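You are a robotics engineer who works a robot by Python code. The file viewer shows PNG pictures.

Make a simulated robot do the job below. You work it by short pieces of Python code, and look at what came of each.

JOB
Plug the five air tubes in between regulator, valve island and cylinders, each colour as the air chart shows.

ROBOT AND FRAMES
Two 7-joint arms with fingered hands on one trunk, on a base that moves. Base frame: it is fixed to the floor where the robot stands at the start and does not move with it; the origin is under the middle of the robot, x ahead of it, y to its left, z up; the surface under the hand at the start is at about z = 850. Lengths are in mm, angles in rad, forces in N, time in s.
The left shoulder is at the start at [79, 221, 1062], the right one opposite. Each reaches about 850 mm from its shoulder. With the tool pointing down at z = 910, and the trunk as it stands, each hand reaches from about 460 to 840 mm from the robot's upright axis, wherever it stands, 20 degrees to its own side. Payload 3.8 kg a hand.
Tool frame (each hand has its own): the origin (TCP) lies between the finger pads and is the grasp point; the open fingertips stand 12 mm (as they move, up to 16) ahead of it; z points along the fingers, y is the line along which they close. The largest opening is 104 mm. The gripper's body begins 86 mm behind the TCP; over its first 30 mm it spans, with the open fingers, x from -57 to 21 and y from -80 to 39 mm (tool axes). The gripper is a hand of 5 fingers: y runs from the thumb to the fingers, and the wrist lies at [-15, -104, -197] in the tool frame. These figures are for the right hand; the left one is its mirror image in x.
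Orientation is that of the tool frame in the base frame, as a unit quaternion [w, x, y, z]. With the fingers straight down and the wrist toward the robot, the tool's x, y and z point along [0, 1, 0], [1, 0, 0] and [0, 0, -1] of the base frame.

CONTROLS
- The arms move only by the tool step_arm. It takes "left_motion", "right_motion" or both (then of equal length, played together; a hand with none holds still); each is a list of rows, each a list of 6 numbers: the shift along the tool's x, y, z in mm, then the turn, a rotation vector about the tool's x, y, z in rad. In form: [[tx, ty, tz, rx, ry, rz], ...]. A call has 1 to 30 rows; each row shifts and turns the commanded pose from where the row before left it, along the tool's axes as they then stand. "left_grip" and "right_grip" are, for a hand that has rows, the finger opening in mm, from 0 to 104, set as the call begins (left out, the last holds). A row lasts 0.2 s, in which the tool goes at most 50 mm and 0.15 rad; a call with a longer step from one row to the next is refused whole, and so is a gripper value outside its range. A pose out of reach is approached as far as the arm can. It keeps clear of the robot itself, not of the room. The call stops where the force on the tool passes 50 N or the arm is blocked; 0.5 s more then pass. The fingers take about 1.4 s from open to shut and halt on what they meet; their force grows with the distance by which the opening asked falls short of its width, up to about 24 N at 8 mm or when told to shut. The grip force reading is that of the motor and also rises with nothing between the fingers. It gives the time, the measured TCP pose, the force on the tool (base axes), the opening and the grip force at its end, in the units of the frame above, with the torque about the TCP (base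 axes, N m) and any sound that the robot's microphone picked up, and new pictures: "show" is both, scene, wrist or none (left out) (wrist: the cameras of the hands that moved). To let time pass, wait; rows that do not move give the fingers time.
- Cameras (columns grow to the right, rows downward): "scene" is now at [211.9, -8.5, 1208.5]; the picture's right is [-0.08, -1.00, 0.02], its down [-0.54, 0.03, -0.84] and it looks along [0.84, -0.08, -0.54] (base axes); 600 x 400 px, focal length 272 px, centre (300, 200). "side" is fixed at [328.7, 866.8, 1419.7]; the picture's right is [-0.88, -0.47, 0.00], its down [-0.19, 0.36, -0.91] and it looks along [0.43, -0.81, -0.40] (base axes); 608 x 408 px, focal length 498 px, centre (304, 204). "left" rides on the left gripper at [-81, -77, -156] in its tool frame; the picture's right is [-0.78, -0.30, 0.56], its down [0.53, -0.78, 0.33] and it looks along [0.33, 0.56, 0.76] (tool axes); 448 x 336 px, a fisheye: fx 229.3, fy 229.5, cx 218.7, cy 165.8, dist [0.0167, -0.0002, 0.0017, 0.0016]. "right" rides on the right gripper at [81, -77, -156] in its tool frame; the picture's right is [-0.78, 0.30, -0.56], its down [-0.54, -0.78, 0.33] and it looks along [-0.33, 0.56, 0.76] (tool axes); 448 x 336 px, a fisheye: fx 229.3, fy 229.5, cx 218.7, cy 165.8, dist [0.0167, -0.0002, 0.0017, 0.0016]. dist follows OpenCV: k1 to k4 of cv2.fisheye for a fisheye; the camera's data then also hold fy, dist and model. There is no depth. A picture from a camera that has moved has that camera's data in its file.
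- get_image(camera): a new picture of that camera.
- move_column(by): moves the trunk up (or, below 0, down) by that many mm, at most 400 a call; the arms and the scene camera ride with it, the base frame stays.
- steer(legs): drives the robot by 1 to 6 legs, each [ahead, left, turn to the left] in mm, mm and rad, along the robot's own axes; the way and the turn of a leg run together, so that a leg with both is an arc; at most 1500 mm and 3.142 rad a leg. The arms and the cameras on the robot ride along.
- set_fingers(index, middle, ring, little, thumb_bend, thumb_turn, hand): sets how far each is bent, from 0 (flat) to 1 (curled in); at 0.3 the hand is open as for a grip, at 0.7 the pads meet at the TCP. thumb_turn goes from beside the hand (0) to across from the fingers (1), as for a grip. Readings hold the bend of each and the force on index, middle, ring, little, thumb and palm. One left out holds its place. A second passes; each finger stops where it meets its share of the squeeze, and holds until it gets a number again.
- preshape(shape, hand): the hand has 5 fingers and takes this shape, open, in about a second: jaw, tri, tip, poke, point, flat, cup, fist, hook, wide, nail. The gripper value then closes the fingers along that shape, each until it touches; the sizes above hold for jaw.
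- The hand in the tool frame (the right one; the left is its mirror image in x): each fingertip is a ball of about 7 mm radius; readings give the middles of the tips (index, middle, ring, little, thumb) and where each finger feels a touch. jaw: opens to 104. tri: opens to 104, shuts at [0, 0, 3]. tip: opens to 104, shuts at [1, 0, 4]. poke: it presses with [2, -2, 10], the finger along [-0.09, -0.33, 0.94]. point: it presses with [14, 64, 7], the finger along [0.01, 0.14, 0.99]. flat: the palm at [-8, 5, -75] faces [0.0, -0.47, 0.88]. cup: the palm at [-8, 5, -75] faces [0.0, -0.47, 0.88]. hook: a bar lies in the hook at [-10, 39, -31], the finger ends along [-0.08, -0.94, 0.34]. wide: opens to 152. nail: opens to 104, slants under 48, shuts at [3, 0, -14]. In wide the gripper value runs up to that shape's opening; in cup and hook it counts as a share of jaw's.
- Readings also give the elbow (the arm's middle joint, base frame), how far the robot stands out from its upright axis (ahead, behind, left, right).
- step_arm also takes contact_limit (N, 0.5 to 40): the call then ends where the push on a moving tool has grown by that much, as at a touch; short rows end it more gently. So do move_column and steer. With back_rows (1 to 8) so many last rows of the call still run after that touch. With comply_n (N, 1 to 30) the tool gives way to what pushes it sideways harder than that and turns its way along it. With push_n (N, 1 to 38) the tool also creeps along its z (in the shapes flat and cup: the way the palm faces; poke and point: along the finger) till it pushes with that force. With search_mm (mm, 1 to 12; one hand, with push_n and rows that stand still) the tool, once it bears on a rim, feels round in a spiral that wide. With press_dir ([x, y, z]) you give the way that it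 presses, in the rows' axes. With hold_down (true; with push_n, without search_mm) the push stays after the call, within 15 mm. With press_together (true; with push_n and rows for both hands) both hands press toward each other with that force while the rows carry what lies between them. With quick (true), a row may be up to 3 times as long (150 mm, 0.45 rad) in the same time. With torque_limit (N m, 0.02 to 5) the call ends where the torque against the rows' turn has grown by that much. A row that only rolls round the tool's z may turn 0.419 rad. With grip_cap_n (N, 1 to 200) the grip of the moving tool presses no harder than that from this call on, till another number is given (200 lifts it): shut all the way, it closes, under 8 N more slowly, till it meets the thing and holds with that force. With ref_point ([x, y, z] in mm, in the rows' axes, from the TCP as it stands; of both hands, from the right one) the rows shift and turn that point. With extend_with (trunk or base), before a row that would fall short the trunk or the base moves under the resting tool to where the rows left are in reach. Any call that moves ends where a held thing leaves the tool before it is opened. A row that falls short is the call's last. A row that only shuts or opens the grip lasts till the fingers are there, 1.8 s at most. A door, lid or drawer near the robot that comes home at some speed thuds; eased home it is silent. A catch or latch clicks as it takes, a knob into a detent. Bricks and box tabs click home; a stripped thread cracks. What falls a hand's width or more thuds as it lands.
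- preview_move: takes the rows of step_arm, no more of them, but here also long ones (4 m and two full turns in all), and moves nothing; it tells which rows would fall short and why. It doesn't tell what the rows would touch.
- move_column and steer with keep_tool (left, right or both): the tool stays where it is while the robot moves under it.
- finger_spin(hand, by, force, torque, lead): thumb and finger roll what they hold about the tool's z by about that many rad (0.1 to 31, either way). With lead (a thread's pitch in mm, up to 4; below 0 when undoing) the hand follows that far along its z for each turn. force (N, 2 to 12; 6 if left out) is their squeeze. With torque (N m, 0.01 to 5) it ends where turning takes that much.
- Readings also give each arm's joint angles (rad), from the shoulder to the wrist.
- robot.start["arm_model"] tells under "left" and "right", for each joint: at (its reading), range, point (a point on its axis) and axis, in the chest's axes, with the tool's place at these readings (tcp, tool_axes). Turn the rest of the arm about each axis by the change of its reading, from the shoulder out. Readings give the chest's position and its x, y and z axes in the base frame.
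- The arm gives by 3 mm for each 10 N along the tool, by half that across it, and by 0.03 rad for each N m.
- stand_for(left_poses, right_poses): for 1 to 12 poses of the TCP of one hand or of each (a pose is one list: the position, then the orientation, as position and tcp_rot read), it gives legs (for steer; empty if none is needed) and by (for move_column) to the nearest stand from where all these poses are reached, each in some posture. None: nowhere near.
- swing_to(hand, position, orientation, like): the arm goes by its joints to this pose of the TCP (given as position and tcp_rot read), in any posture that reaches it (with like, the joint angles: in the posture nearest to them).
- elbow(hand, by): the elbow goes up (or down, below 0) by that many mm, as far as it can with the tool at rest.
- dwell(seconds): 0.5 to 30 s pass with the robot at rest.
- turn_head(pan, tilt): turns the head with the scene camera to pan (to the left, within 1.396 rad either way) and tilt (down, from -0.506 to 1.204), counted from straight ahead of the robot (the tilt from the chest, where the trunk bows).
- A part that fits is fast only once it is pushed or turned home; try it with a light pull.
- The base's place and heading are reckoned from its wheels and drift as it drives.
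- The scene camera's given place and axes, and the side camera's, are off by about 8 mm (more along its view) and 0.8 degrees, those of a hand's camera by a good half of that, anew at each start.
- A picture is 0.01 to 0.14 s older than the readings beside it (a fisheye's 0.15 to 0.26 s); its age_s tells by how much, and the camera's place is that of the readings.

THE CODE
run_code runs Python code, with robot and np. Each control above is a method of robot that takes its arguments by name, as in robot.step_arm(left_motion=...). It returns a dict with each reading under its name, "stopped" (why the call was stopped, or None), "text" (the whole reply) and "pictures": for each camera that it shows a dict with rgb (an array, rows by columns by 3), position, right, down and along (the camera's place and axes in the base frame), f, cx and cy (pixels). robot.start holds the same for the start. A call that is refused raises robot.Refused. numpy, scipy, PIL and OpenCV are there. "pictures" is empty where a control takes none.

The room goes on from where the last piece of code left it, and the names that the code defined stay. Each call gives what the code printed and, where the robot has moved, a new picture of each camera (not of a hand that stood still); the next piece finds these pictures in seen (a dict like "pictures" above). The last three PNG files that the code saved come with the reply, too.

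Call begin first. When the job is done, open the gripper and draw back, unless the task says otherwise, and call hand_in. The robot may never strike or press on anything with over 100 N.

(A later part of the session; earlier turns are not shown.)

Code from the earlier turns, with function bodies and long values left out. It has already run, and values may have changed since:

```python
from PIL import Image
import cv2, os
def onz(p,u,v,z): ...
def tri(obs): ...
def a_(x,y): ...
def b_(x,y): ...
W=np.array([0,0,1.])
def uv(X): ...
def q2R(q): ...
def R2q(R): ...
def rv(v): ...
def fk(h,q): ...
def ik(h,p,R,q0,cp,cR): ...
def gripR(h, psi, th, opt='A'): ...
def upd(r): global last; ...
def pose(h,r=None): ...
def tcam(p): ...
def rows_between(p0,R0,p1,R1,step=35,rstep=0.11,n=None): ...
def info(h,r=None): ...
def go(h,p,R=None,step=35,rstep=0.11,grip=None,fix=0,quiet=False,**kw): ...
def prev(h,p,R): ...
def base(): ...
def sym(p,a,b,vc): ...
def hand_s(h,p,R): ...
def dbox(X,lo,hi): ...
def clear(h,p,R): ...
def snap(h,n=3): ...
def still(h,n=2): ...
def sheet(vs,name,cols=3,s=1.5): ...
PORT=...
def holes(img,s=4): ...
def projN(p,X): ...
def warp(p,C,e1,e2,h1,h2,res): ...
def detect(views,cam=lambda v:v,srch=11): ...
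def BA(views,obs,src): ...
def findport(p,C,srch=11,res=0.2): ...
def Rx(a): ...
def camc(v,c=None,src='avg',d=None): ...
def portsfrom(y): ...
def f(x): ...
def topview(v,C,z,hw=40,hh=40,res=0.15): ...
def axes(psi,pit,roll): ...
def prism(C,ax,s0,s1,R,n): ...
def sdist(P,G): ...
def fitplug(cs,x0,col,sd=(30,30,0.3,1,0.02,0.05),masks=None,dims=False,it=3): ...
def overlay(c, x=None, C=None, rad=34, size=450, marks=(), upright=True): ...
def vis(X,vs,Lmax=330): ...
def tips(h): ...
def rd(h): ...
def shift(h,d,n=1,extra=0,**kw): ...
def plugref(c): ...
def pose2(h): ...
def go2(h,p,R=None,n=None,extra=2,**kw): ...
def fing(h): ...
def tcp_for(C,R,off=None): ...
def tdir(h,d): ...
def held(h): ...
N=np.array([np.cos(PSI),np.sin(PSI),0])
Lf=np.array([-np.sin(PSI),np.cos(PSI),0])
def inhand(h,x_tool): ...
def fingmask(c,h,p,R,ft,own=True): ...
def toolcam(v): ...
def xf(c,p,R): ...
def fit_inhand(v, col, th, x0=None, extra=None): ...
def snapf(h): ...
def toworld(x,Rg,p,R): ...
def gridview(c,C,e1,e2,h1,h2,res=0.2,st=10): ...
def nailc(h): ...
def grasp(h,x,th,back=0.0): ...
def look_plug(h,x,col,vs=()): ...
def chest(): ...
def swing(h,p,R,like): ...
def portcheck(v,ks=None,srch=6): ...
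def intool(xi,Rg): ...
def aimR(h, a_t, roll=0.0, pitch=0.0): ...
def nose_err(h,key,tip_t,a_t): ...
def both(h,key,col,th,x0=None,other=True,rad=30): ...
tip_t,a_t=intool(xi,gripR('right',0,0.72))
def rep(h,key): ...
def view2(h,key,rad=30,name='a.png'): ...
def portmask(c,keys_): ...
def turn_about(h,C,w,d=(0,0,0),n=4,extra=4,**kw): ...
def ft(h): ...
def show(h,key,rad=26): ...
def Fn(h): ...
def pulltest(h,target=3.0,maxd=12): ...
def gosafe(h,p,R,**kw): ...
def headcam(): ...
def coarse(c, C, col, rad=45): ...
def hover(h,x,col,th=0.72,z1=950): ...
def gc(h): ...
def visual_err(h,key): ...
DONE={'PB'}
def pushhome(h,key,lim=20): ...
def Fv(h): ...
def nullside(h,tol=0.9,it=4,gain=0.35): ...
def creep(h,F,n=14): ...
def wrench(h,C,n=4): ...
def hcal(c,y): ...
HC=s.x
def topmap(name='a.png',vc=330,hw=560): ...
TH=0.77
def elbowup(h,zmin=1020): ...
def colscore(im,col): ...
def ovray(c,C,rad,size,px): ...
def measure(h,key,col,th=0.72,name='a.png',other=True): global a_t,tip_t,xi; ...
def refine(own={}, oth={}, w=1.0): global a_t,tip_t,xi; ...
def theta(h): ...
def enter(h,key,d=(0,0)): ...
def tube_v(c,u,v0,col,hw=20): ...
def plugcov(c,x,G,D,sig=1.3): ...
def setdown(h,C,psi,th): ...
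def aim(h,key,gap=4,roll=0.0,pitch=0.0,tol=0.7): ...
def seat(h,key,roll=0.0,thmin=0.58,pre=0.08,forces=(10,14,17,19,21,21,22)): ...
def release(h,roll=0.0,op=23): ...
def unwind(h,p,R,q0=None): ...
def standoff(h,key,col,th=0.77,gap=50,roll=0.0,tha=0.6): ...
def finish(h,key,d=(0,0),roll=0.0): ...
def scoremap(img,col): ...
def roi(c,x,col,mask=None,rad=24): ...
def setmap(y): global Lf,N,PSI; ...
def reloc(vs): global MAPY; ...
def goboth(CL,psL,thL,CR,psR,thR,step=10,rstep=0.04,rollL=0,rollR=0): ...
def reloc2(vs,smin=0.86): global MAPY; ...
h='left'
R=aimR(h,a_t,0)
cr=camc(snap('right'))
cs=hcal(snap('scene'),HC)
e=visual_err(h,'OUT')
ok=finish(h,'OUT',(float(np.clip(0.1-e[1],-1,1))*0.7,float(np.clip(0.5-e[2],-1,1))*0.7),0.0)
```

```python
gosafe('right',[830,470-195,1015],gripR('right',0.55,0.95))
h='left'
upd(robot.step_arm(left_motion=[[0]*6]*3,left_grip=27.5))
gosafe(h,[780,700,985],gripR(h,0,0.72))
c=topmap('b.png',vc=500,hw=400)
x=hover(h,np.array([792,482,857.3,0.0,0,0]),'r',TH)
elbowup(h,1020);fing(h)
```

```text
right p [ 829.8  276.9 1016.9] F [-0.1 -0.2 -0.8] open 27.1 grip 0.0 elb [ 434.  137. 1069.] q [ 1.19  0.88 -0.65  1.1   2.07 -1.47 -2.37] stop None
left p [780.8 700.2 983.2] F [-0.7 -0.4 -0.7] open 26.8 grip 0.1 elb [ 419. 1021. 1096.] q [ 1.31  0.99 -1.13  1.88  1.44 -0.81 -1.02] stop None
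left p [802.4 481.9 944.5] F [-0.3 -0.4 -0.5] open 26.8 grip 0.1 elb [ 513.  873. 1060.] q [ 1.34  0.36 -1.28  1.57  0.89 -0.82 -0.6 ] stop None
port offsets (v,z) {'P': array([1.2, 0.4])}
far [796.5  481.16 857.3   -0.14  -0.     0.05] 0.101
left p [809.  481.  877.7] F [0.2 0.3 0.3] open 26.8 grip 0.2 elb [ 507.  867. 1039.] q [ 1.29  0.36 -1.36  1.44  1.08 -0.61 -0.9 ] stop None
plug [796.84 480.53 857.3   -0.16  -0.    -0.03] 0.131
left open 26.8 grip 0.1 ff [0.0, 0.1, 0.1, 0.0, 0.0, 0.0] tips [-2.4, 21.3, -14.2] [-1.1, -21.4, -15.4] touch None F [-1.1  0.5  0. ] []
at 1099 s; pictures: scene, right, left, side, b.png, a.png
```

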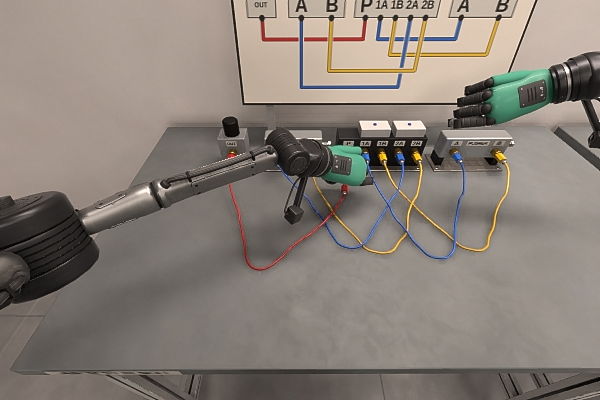

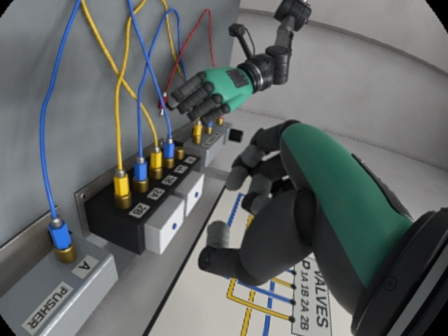

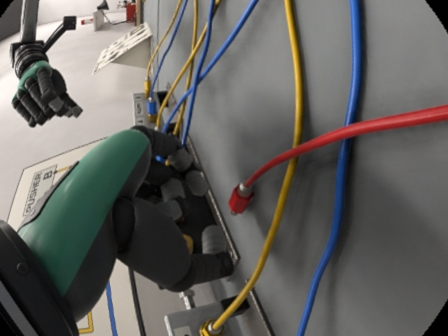

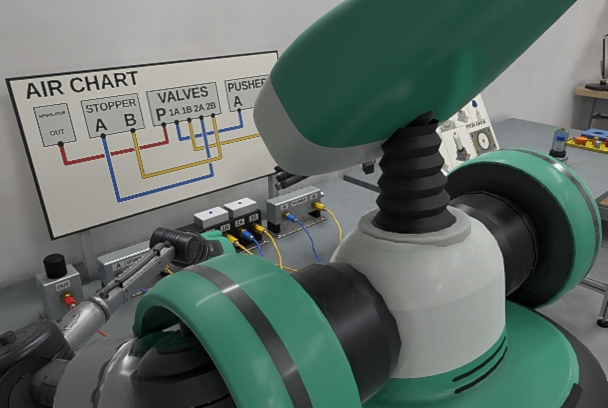

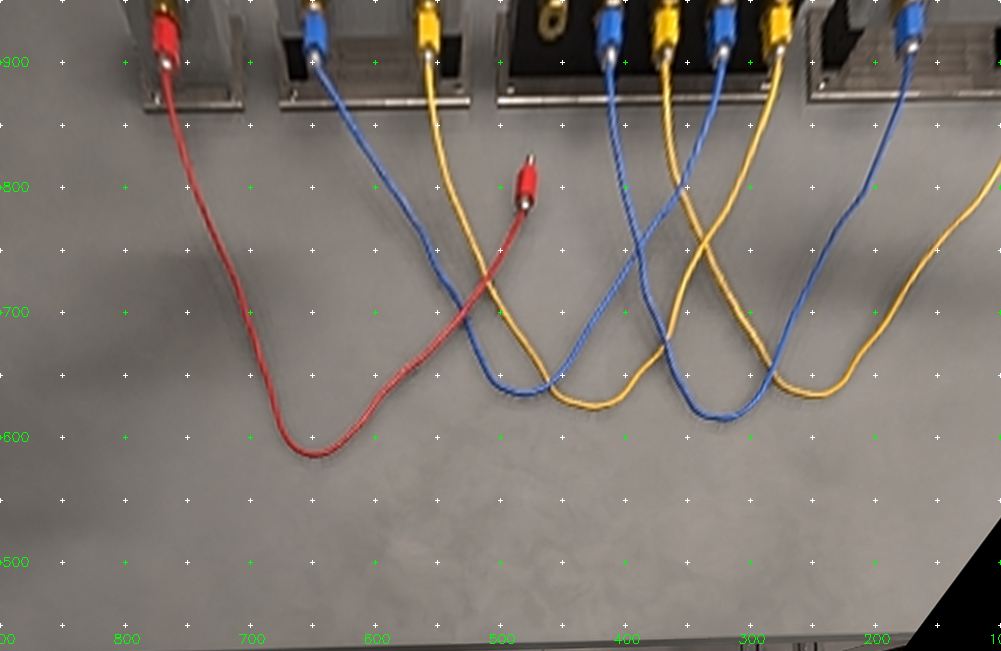

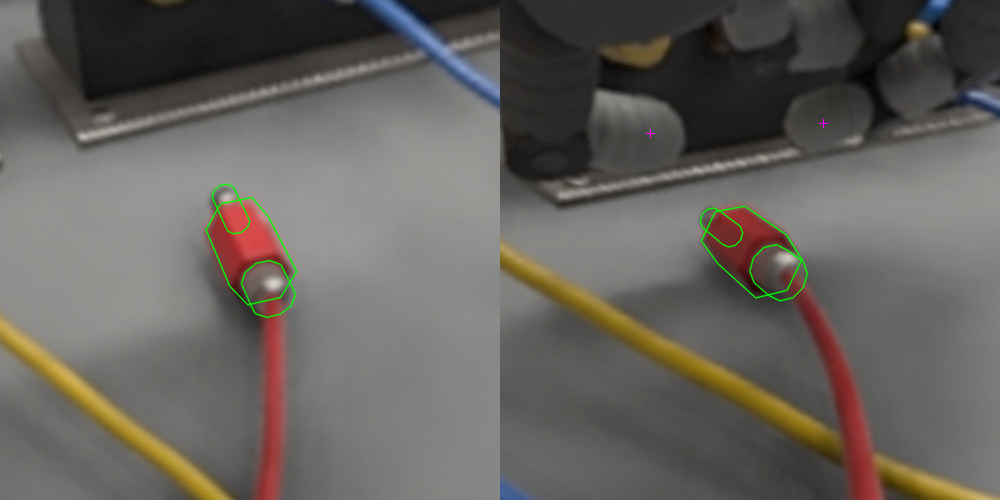

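```python
ok=grasp(h,x,TH,back=3.5);print(ok);info(h)
if ok:
    shift(h,W*30-N*6,n=5);fing(h)
    standoff(h,'P','r',TH,gap=45,roll=-0.4,tha=0.66)
```

```text
err [ 1.13 -0.19  0.91]
left open 27.9 grip 0.0 ff [0.7, 0.1, 0.0, 0.0, 0.8, 0.0] tips [-2.4, 21.3, -14.2] [-1.5, -22.0, -15.0] touch [[-6.2, 17.0, -7.4], None, None, None, [-7.7, -17.5, -7.8]] F [-0.  -1.   0.9] []
[858.63 859.64] stopped in row 11 (left hand): the force on the tool changed by as much as was asked; the commanded pose now lies on the row's line, as far along as the tool got
left open 11.4 grip 4.7 ff [6.7, 0.0, 0.0, 0.0, 6.7, 0.0] tips [-2.3, 12.2, -14.0] [-2.1, -14.5, -15.1] touch [[-3.2, 7.3, -11.3], None, None, None, [-2.3, -8.7, -10.8]] F [-0.3  0.3  3.6] []
left open 10.8 grip 2.8 ff [3.4, 0.0, 0.0, 0.1, 3.4, 0.0] tips [-4.2, 12.0, -13.3] [-3.6, -14.3, -15.2] touch [[-3.6, 6.9, -13.3], None, None, None, [-4.0, -8.6, -11.8]] F [-0.6 -0.6  1. ] []
left open 9.3 grip 10.4 ff [9.8, 0.0, 0.1, 0.0, 9.5, 0.1] tips [-3.5, 11.3, -12.8] [-3.1, -14.1, -15.2] touch [[-3.1, 6.4, -12.6], None, None, None, [-2.1, -8.9, -10.4]] F [ 0.1 -1.1 -0.3] []
True
left p [805.7 479.5 857.9] F [ 0.1 -1.1 -0.3] open 9.3 grip 10.4 elb [ 503.  866. 1033.] q [ 1.25  0.36 -1.37  1.42  1.1  -0.58 -0.96] stop None
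left open 9.3 grip 10.7 ff [9.7, 0.0, 0.1, 0.0, 9.4, 0.0] tips [-3.5, 11.3, -12.8] [-3.1, -14.1, -15.2] touch [[-3.4, 5.8, -11.9], None, None, None, [-2.3, -8.3, -10.3]] F [-0.6 -0.1  1.3] []
left p [809.6 467.1 893.4] F [ 1.   0.4 -0.1] open 9.3 grip 10.1 elb [ 485.  877. 1008.] q [ 1.14  0.39 -1.22  1.46  1.16 -0.41 -0.78] stop None
left open 9.3 grip 10.1 ff [10.9, 0.1, 0.1, 0.1, 11.6, 0.0] tips [-3.0, 10.5, -12.9] [-3.1, -14.1, -15.2] touch [[-3.6, 7.2, -13.5], None, None, None, [-3.5, -8.8, -10.2]] F [ 1.   0.4 -0.1] []
inhand [-8.75  1.78  6.59  0.11  0.24 -0.06] 0.185 [-11.97   1.8    7.96]
port offsets (v,z) {'P': array([ 1. , -0.4])}
at 1115 s; pictures: scene, left, side, a.png
```

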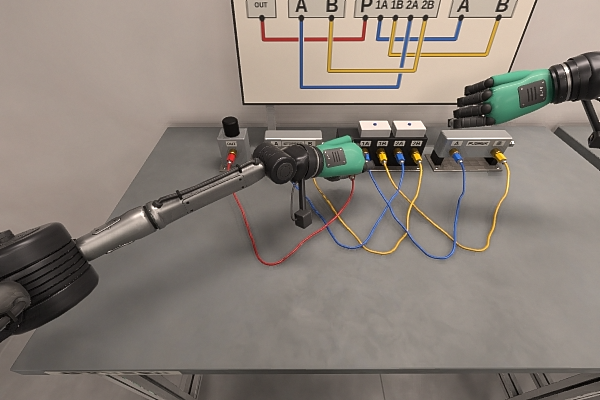

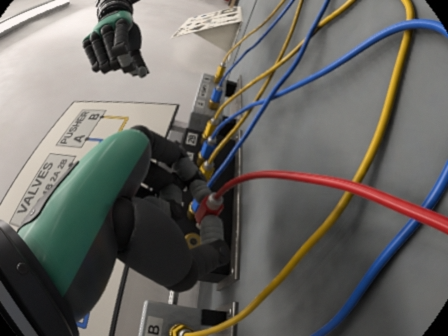

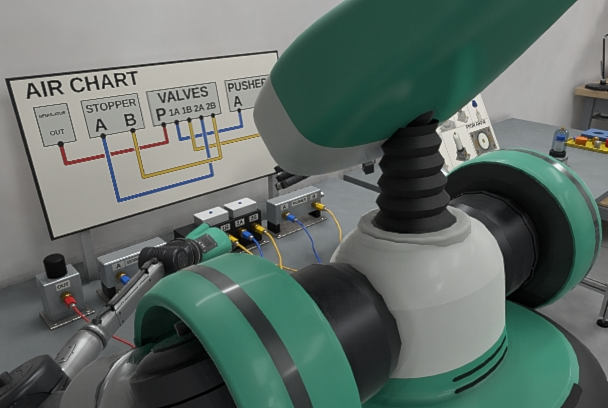

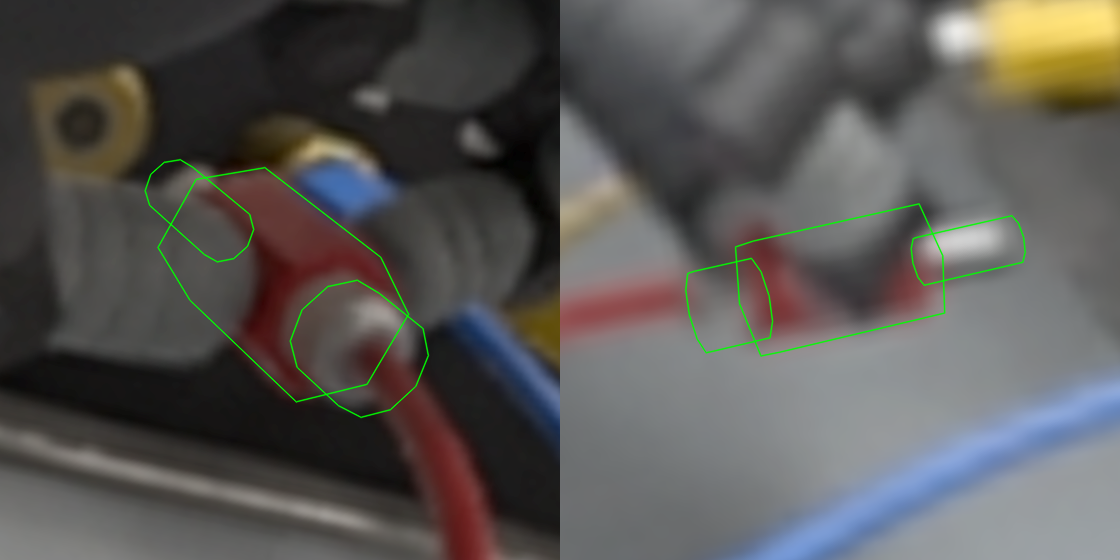

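```python
refine(own={'nose':(188,193),'tail':(358,347)},oth={'nose':(463,244),'tail':(131,300)},w=3.0)
R=aimR(h,a_t,-0.4);print(clear(h,PORT['P']-R@tip_t+N*13+[4,4,0],R))
upd(robot.elbow(hand='left',by=35));info(h);fing(h)
```

```text
refined [-8.79  2.09  7.15  0.    0.17 -0.13]
[ 23.   7.  11. 117.  87.]
left p [810.3 465.6 894.1] F [ 0.1 -0.8 -0.5] open 9.3 grip 10.7 elb [ 501.  885. 1046.] q [ 1.31  0.43 -1.45  1.46  1.17 -0.27 -0.61] stop None
left open 9.3 grip 10.7 ff [11.3, 0.0, 0.0, 0.1, 11.3, 0.0] tips [-3.0, 10.5, -12.9] [-3.3, -13.6, -15.6] touch [[-3.0, 6.3, -12.8], None, None, None, [-3.2, -9.2, -12.1]] F [ 0.1 -0.8 -0.5] []
at 1115 s; pictures: scene, side, b.png
```

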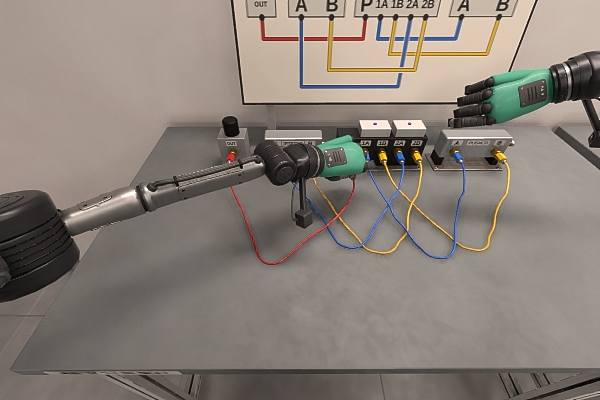

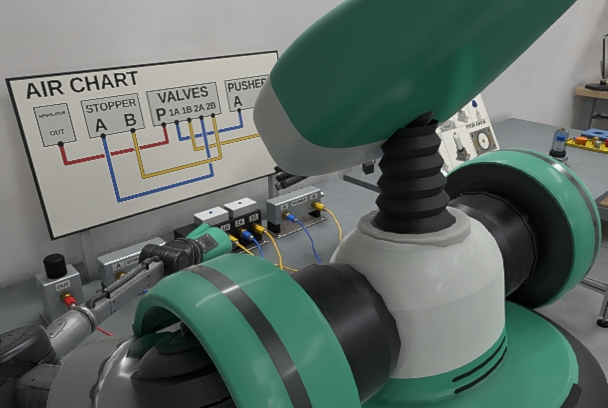

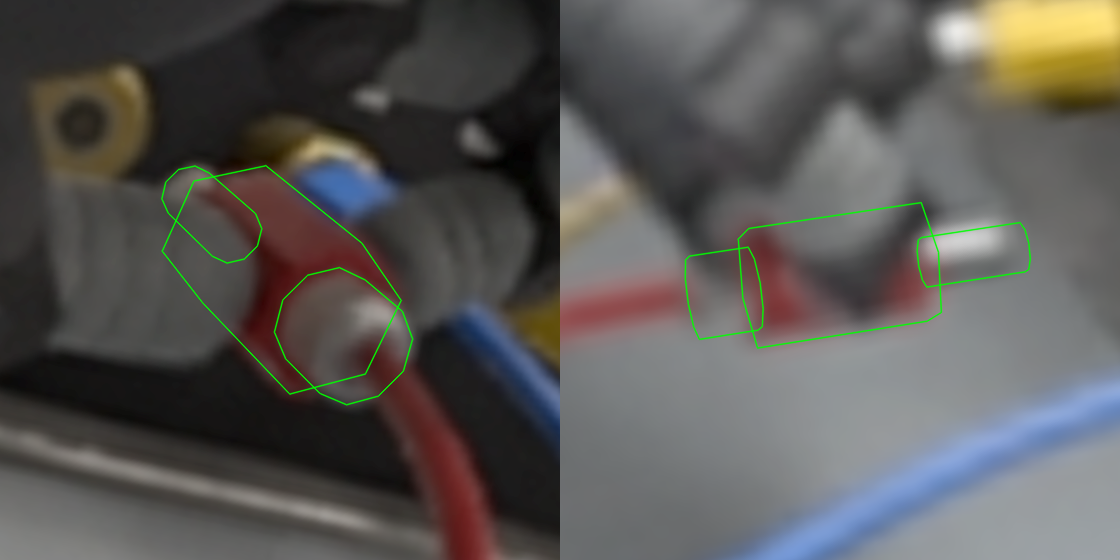

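```python
upd(robot.elbow(hand='left',by=-32));info(h)
e=aim(h,'P',roll=-0.4,gap=3.5);print(theta(h));view2(h,'P',rad=24)
```

```text
left p [810.  465.5 894. ] F [-0.4 -0.1 -0.5] open 9.2 grip 10.8 elb [ 491.  881. 1017.] q [ 1.18  0.4  -1.28  1.46  1.17 -0.37 -0.74] stop None
vis err [-16.93   0.68   0.2 ] axis [-0.  0.] off [0. 0. 0.] []
vis err [-11.3   -0.36   0.26] axis [-0.  0.] off [0. 0. 0.] []
vis err [-8.35 -0.81  0.93] axis [-0.  0.] off [0. 0. 0.] []
vis err [-3.71 -0.04 -0.99] axis [-0.  0.] off [0. 0. 0.] []
vis err [-3.74  0.06 -0.93] axis [-0.  0.] off [0. 0. 0.] []
vis err [-4.97  0.14 -0.19] axis [-0. -0.] off [0. 0. 0.] []
left p [844.6 464.4 893.2] F [-0.4 -1.4 -1.1] open 8.8 grip 10.5 elb [ 504.  855. 1023.] q [ 1.22  0.3  -1.22  1.22  1.57 -0.44 -1.14] stop None
left open 8.8 grip 10.5 ff [10.7, 0.0, 0.0, 0.0, 10.8, 0.1] tips [-3.4, 10.9, -13.5] [-3.6, -13.4, -15.3] touch [[-3.7, 6.6, -12.4], None, None, None, [-4.4, -8.9, -13.4]] F [-0.4 -1.4 -1.1] []
0.5951075264180019
at 1125 s; pictures: scene, left, side, a.png
```

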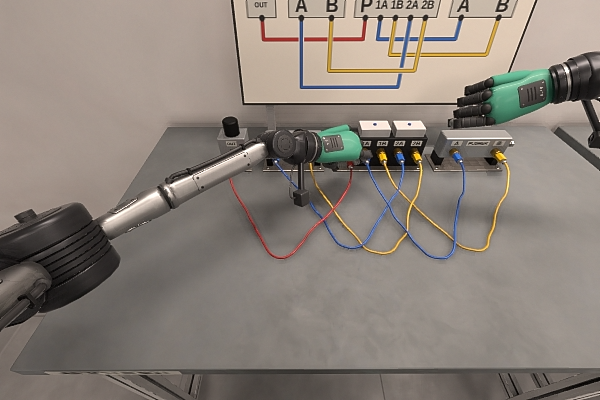

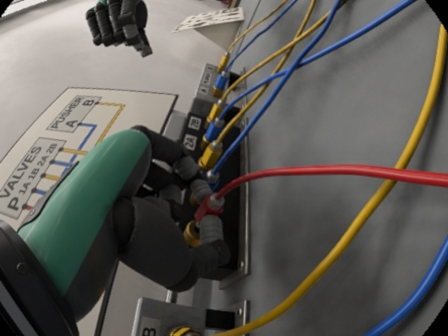

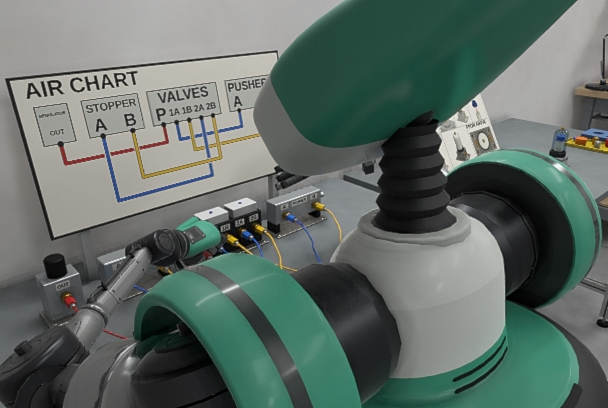

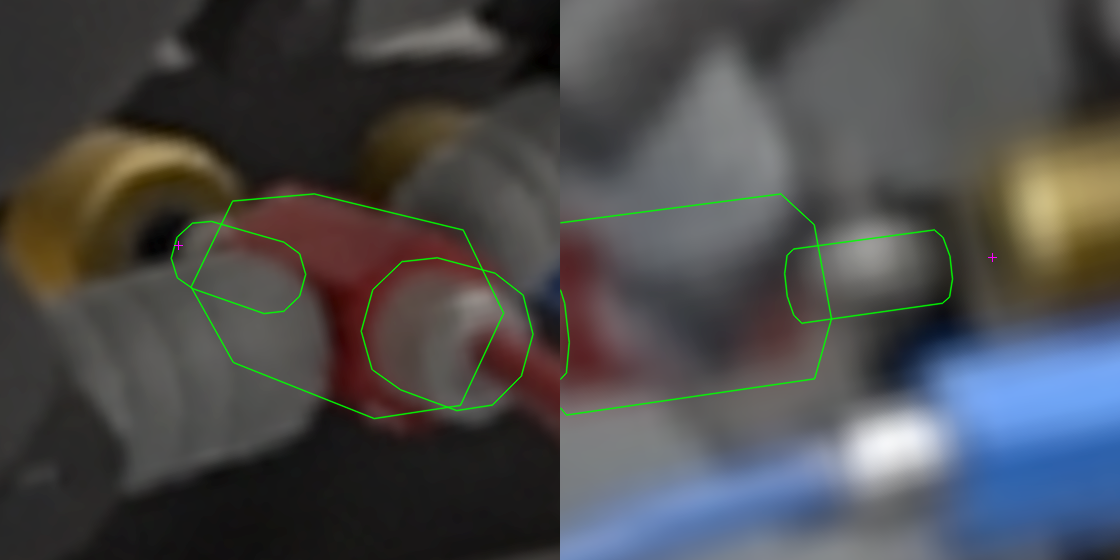

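```python
shift(h,N*2.5+Lf*0.7-W*0.2,n=2,extra=4);e=visual_err(h,'P');view2(h,'P',rad=24)
```

```text
vis err [-1.37  0.91 -1.66] axis [-0. -0.] off [0. 0. 0.] []
at 1127 s; pictures: scene, left, side, a.png
```

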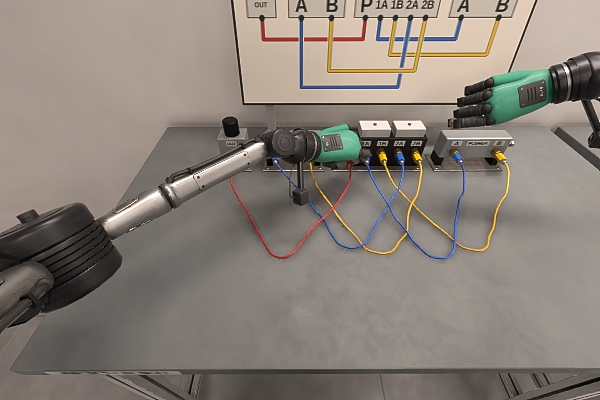

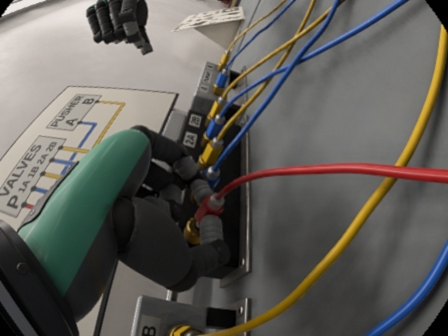

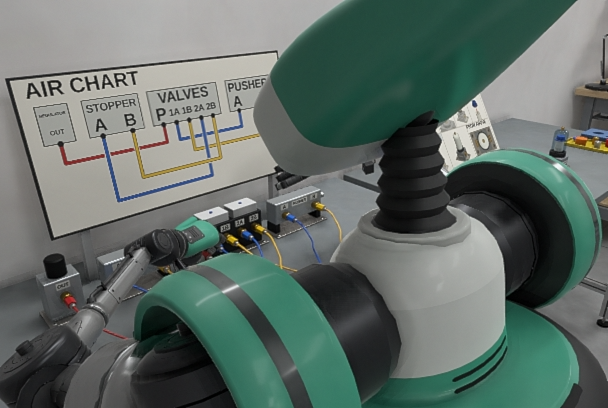

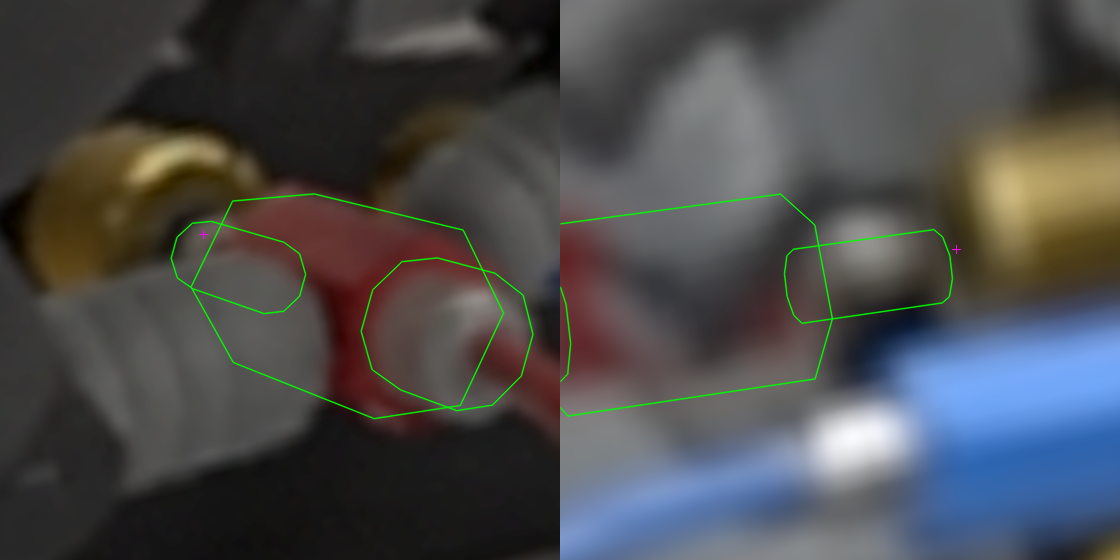

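```python
ok=finish(h,'P',(0.0,0.9),-0.4);print(ok,DONE)
```

```text
nose [ 6.6 -0.4 -0.1] F [-1.9 -1.9 -1.4] open 8.2 ff [20.9, 0.1, 0.0, 0.0, 20.5, 0.1] ["stopped in row 11 (left hand): the force on the tool changed by as much as was asked; the commanded pose now lies on the row's line, as far along as the tool got"]
F [-0.6 -2.6 -0.3] M [ 0.01 -0.01 -0.07] ff 21.7 20.7 mid [844.7 470.5 901.7] []
left open 8.2 grip 23.4 ff [21.7, 0.1, 0.1, 0.0, 20.7, 0.0] tips [-3.5, 10.2, -14.4] [-4.1, -14.1, -15.0] touch [[-0.3, 5.0, -10.8], None, None, None, [-2.5, -8.9, -12.2]] F [-0.7 -3.2 -0.7] []
F [-1.2 -2.3 -1.4] M [-0.07  0.01 -0.04] ff 20.5 21.4 mid [843.6 471.6 901.7] []
F [-5.6 -2.8 -1.3] M [ 0.03 -0.05  0.03] ff 22.2 22.7 mid [849.  470.7 901.3] []
  F [-8.2 -1.6 -1.9] M [-4.  1.  7.] th 0.59
F [-11.2  -1.6  -3.6] M [-0.03 -0.03  0.03] ff 23.3 27.3 mid [855.1 471.1 900.5] ['heard: snap']
SNAP True
left open 7.9 grip 23.6 ff [23.3, 0.1, 0.0, 0.0, 27.3, 0.0] tips [-3.4, 11.2, -14.1] [-3.9, -13.2, -14.4] touch [[-1.2, 6.3, -10.6], None, None, None, [-3.6, -7.4, -11.0]] F [-10.5  -2.7  -3.9] ['heard: snap']
back 2.5 F -6.2; back 5.0 F -2.2; back 6.8 F 0.2; back 7.8 F 2.5; back 8.5 F 3.1; HOLDS
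F [ 3.2 -3.3 -4.5] M [-0.01  0.08  0.02] ff 20.1 25.7 mid [853.6 469.6 900.4] []
left open 23.6 grip 0.0 ff [0.0, 0.0, 0.0, 0.1, 0.0, 0.0] tips [-2.5, 19.5, -13.1] [-2.2, -20.2, -14.9] touch None F [-0.1  0.1 -0.4] []
F [-0.9 -0.1 -0.1] M [ 0.   -0.01  0.01] ff 0.1 0.1 mid [840.  480.  924.1] []
left p [810.3 474.6 960.2] F [-0.3  0.3  0.4] open 23.6 grip 0.1 elb [ 503.  890. 1042.] q [ 1.28  0.43 -1.2   1.47  1.5  -0.53 -0.98] stop None
True {'A2', 'B1', 'OUT', 'B2', 'PB', 'PA', 'P', 'SB', 'SA', 'A1'}
at 1153 s; pictures: scene, left, side, a.png
```

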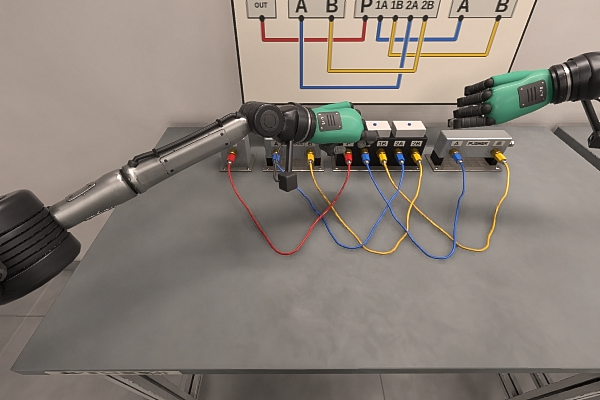

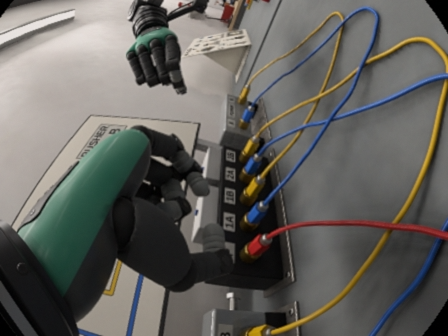

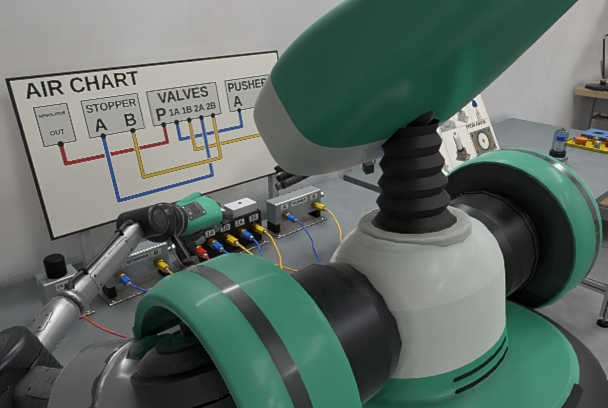

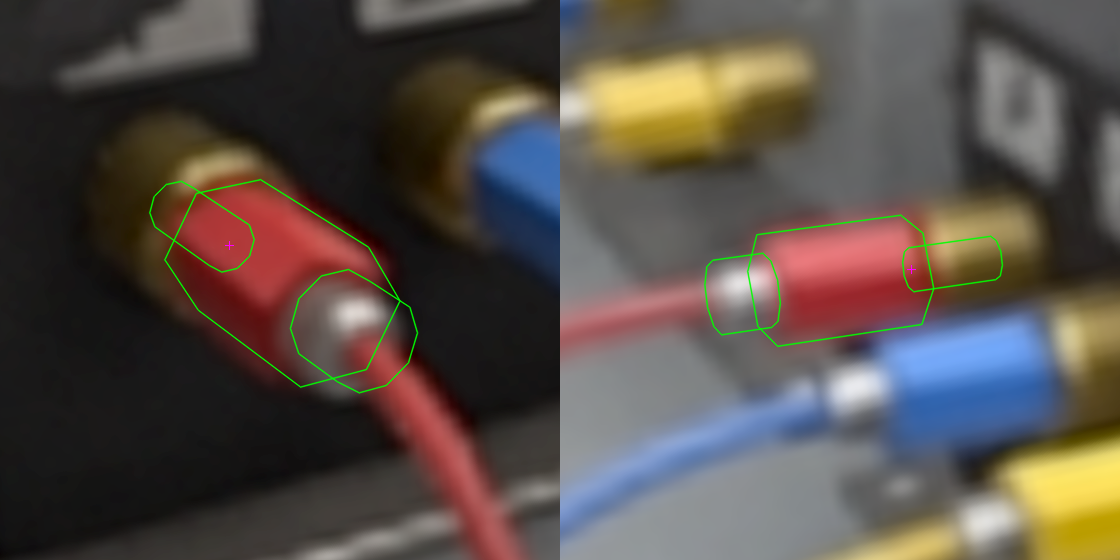

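```python
ims={}
def crops(hh,ks):
    still(hh);c=camc(snap(hh))
    for k in ks: 
        im=overlay(c,C=PORT[k]-N*5,rad=36,size=300).copy();cv2.putText(im,k,(6,24),0,0.8,(0,255,0),2);ims[k]=im
crops('right',['P','A1','B1','A2','B2'])
gosafe('left',[770,640,1030],gripR('left',-0.2,0.85))
gosafe('left',[825,800,1030],gripR('left',-0.55,0.95));crops('left',['OUT','SA','SB'])
gosafe('right',[780,250,1030],gripR('right',0.2,0.85))
try:
    gosafe('right',[790,90,1030],gripR('right',0.3,0.9))
except Exception as e: print(e)
crops('right',['PA','PB'])
sheet([ims[k] for k in ['OUT','SA','SB','P','A1','B1','A2','B2','PA','PB']],'a.png',5,1)
```

```text
left p [ 769.7  640.8 1031.8] F [-0.1 -0.  -0.1] open 23.6 grip 0.2 elb [ 436. 1007. 1101.] q [ 1.39  0.92 -1.13  1.9   1.53 -0.79 -1.18] stop None
left p [ 825.2  799.4 1030.3] F [-0.2 -0.1  0. ] open 23.6 grip 0.1 elb [ 432. 1008. 1090.] q [ 1.28  0.91 -0.87  1.26  2.17 -1.29 -2.27] stop None
right p [ 780.4  248.9 1028.4] F [-0.5  0.1 -0.2] open 27.1 grip 0.0 elb [ 346.   79. 1089.] q [ 0.94  1.23 -0.56  1.59  2.07 -1.11 -1.94] stop None
right p [ 790.8   91.1 1032.9] F [-0.4 -0.1  0.4] open 27.1 grip 0.1 elb [ 397.  102. 1101.] q [ 1.23  1.07 -0.56  0.84  2.05 -1.62 -2.44] stop None
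at 1160 s; pictures: scene, right, left, side, a.png
```

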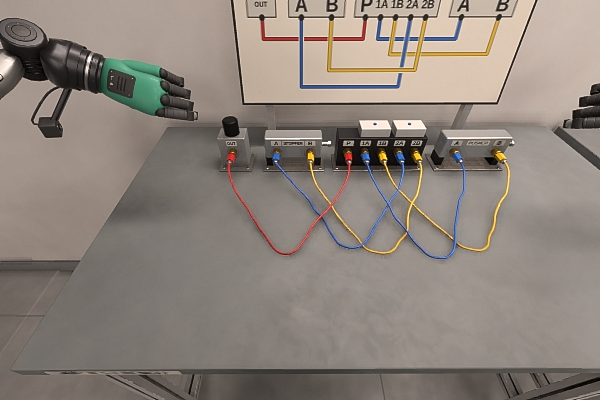

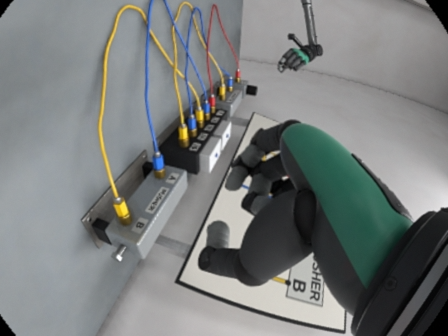

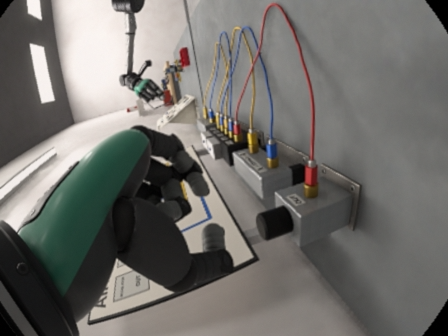

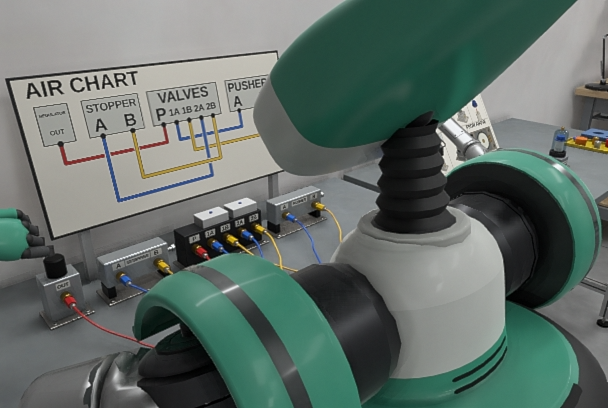

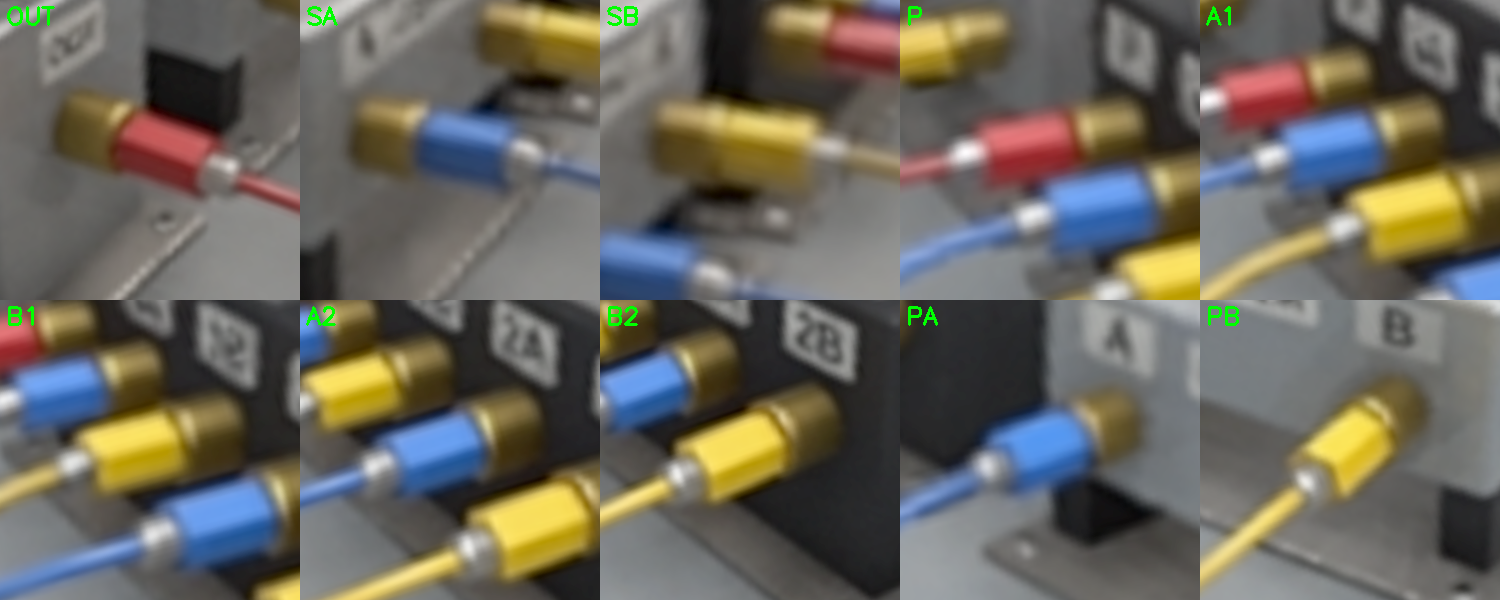

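```python
gosafe('left',[680,850,1110],gripR('left',-0.1,0.85))
gosafe('right',[680,250,1110],gripR('right',0.1,0.85))
r=upd(robot.step_arm(left_motion=[[0]*6]*7,right_motion=[[0]*6]*7,left_grip=90,right_grip=90))
r=upd(robot.dwell(seconds=2));info('left');info('right')
r=upd(robot.turn_head(pan=-0.25,tilt=0.35))
v=snap('scene');im=Image.fromarray(v['rgb'][20:360,130:520]).resize((1170,1020),Image.LANCZOS);im.save('a.png')
```

```text
left p [ 677.5  848.  1108.4] F [-0.4  0.2 -0.1] open 23.6 grip 0.0 elb [ 256. 1082. 1169.] q [ 1.22  1.64 -0.79  2.09  2.2  -0.87 -1.61] stop None
right p [ 680.9  253.1 1106.3] F [ 0.6 -0.3  0.5] open 27.1 grip 0.0 elb [ 234.   61. 1207.] q [ 0.84  1.82 -0.51  2.01  2.48 -0.85 -1.88] stop None
left p [ 679.6  848.3 1108.4] F [-0.5 -0.1 -0.1] open 90.0 grip 0.0 elb [ 254. 1082. 1170.] q [ 1.22  1.64 -0.78  2.08  2.2  -0.88 -1.61] stop None
right p [ 680.9  253.3 1106.5] F [-0.5  0.4 -0.5] open 88.6 grip 0.0 elb [ 234.   61. 1207.] q [ 0.84  1.81 -0.51  2.01  2.48 -0.85 -1.88] stop None
at 1169 s; pictures: scene, right, left, side, a.png
```

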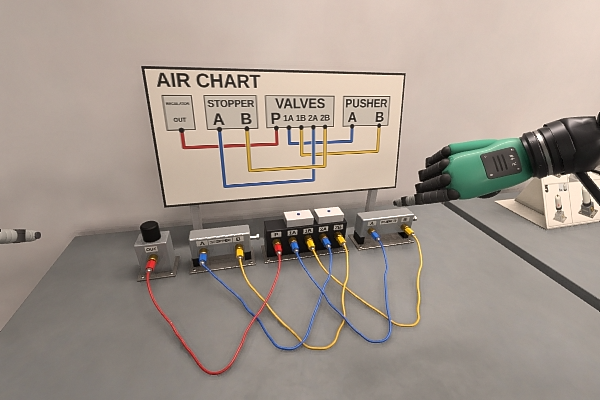

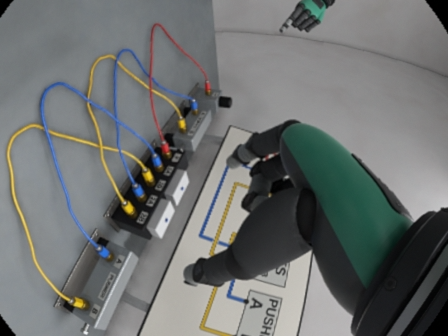

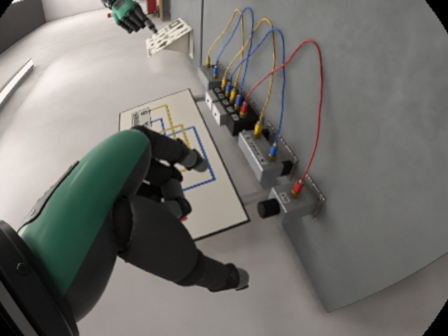

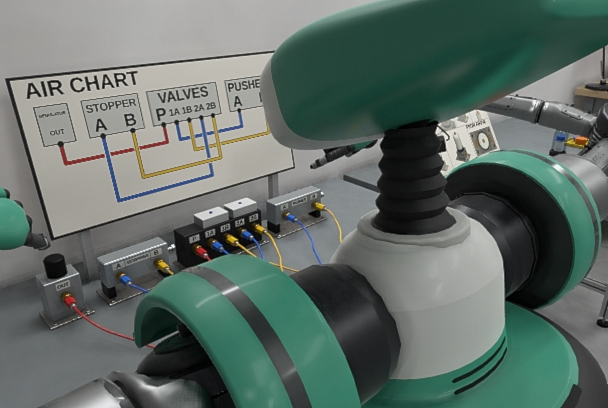

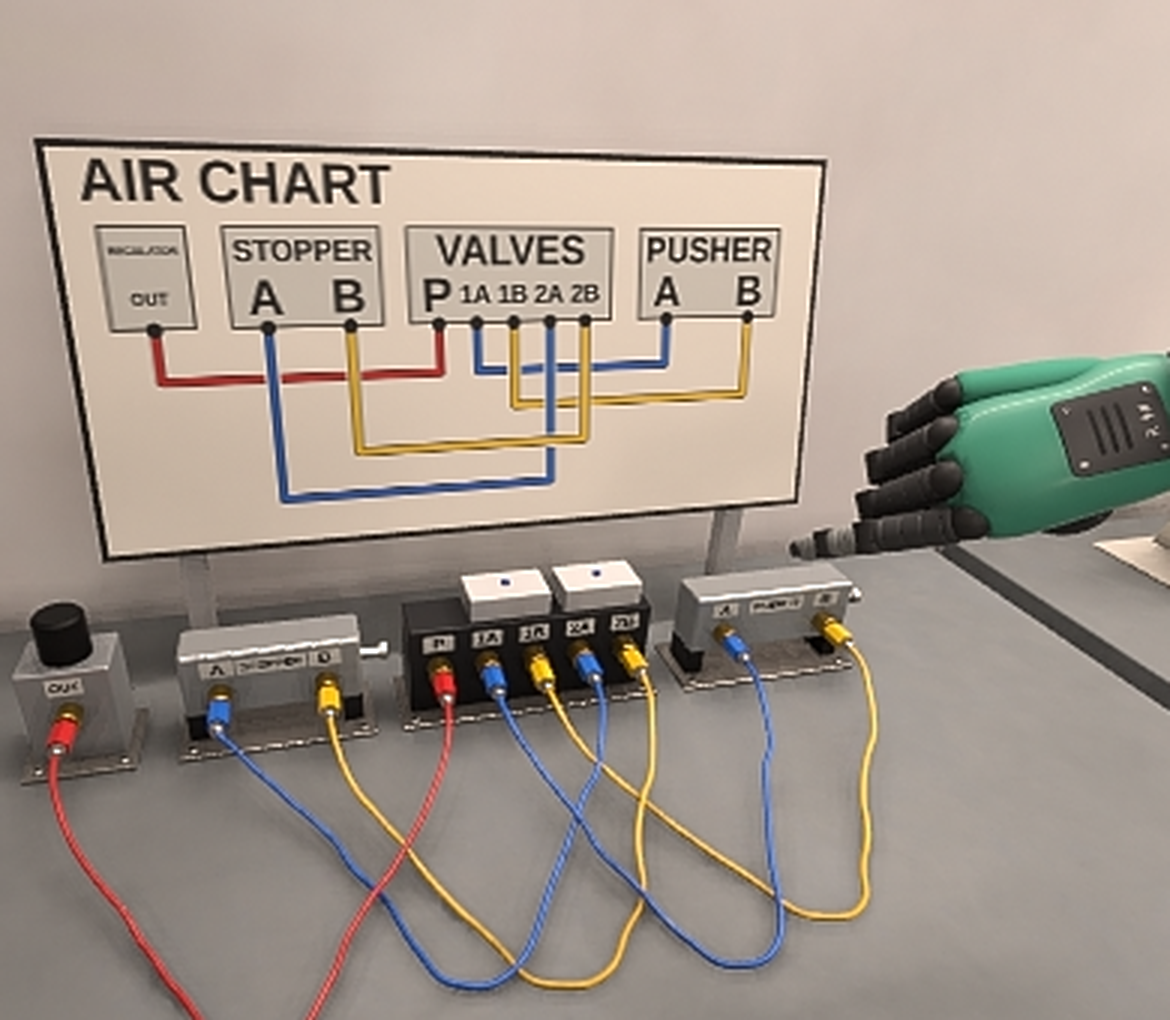

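Request:
hand_in()

```text
Handed in.
```

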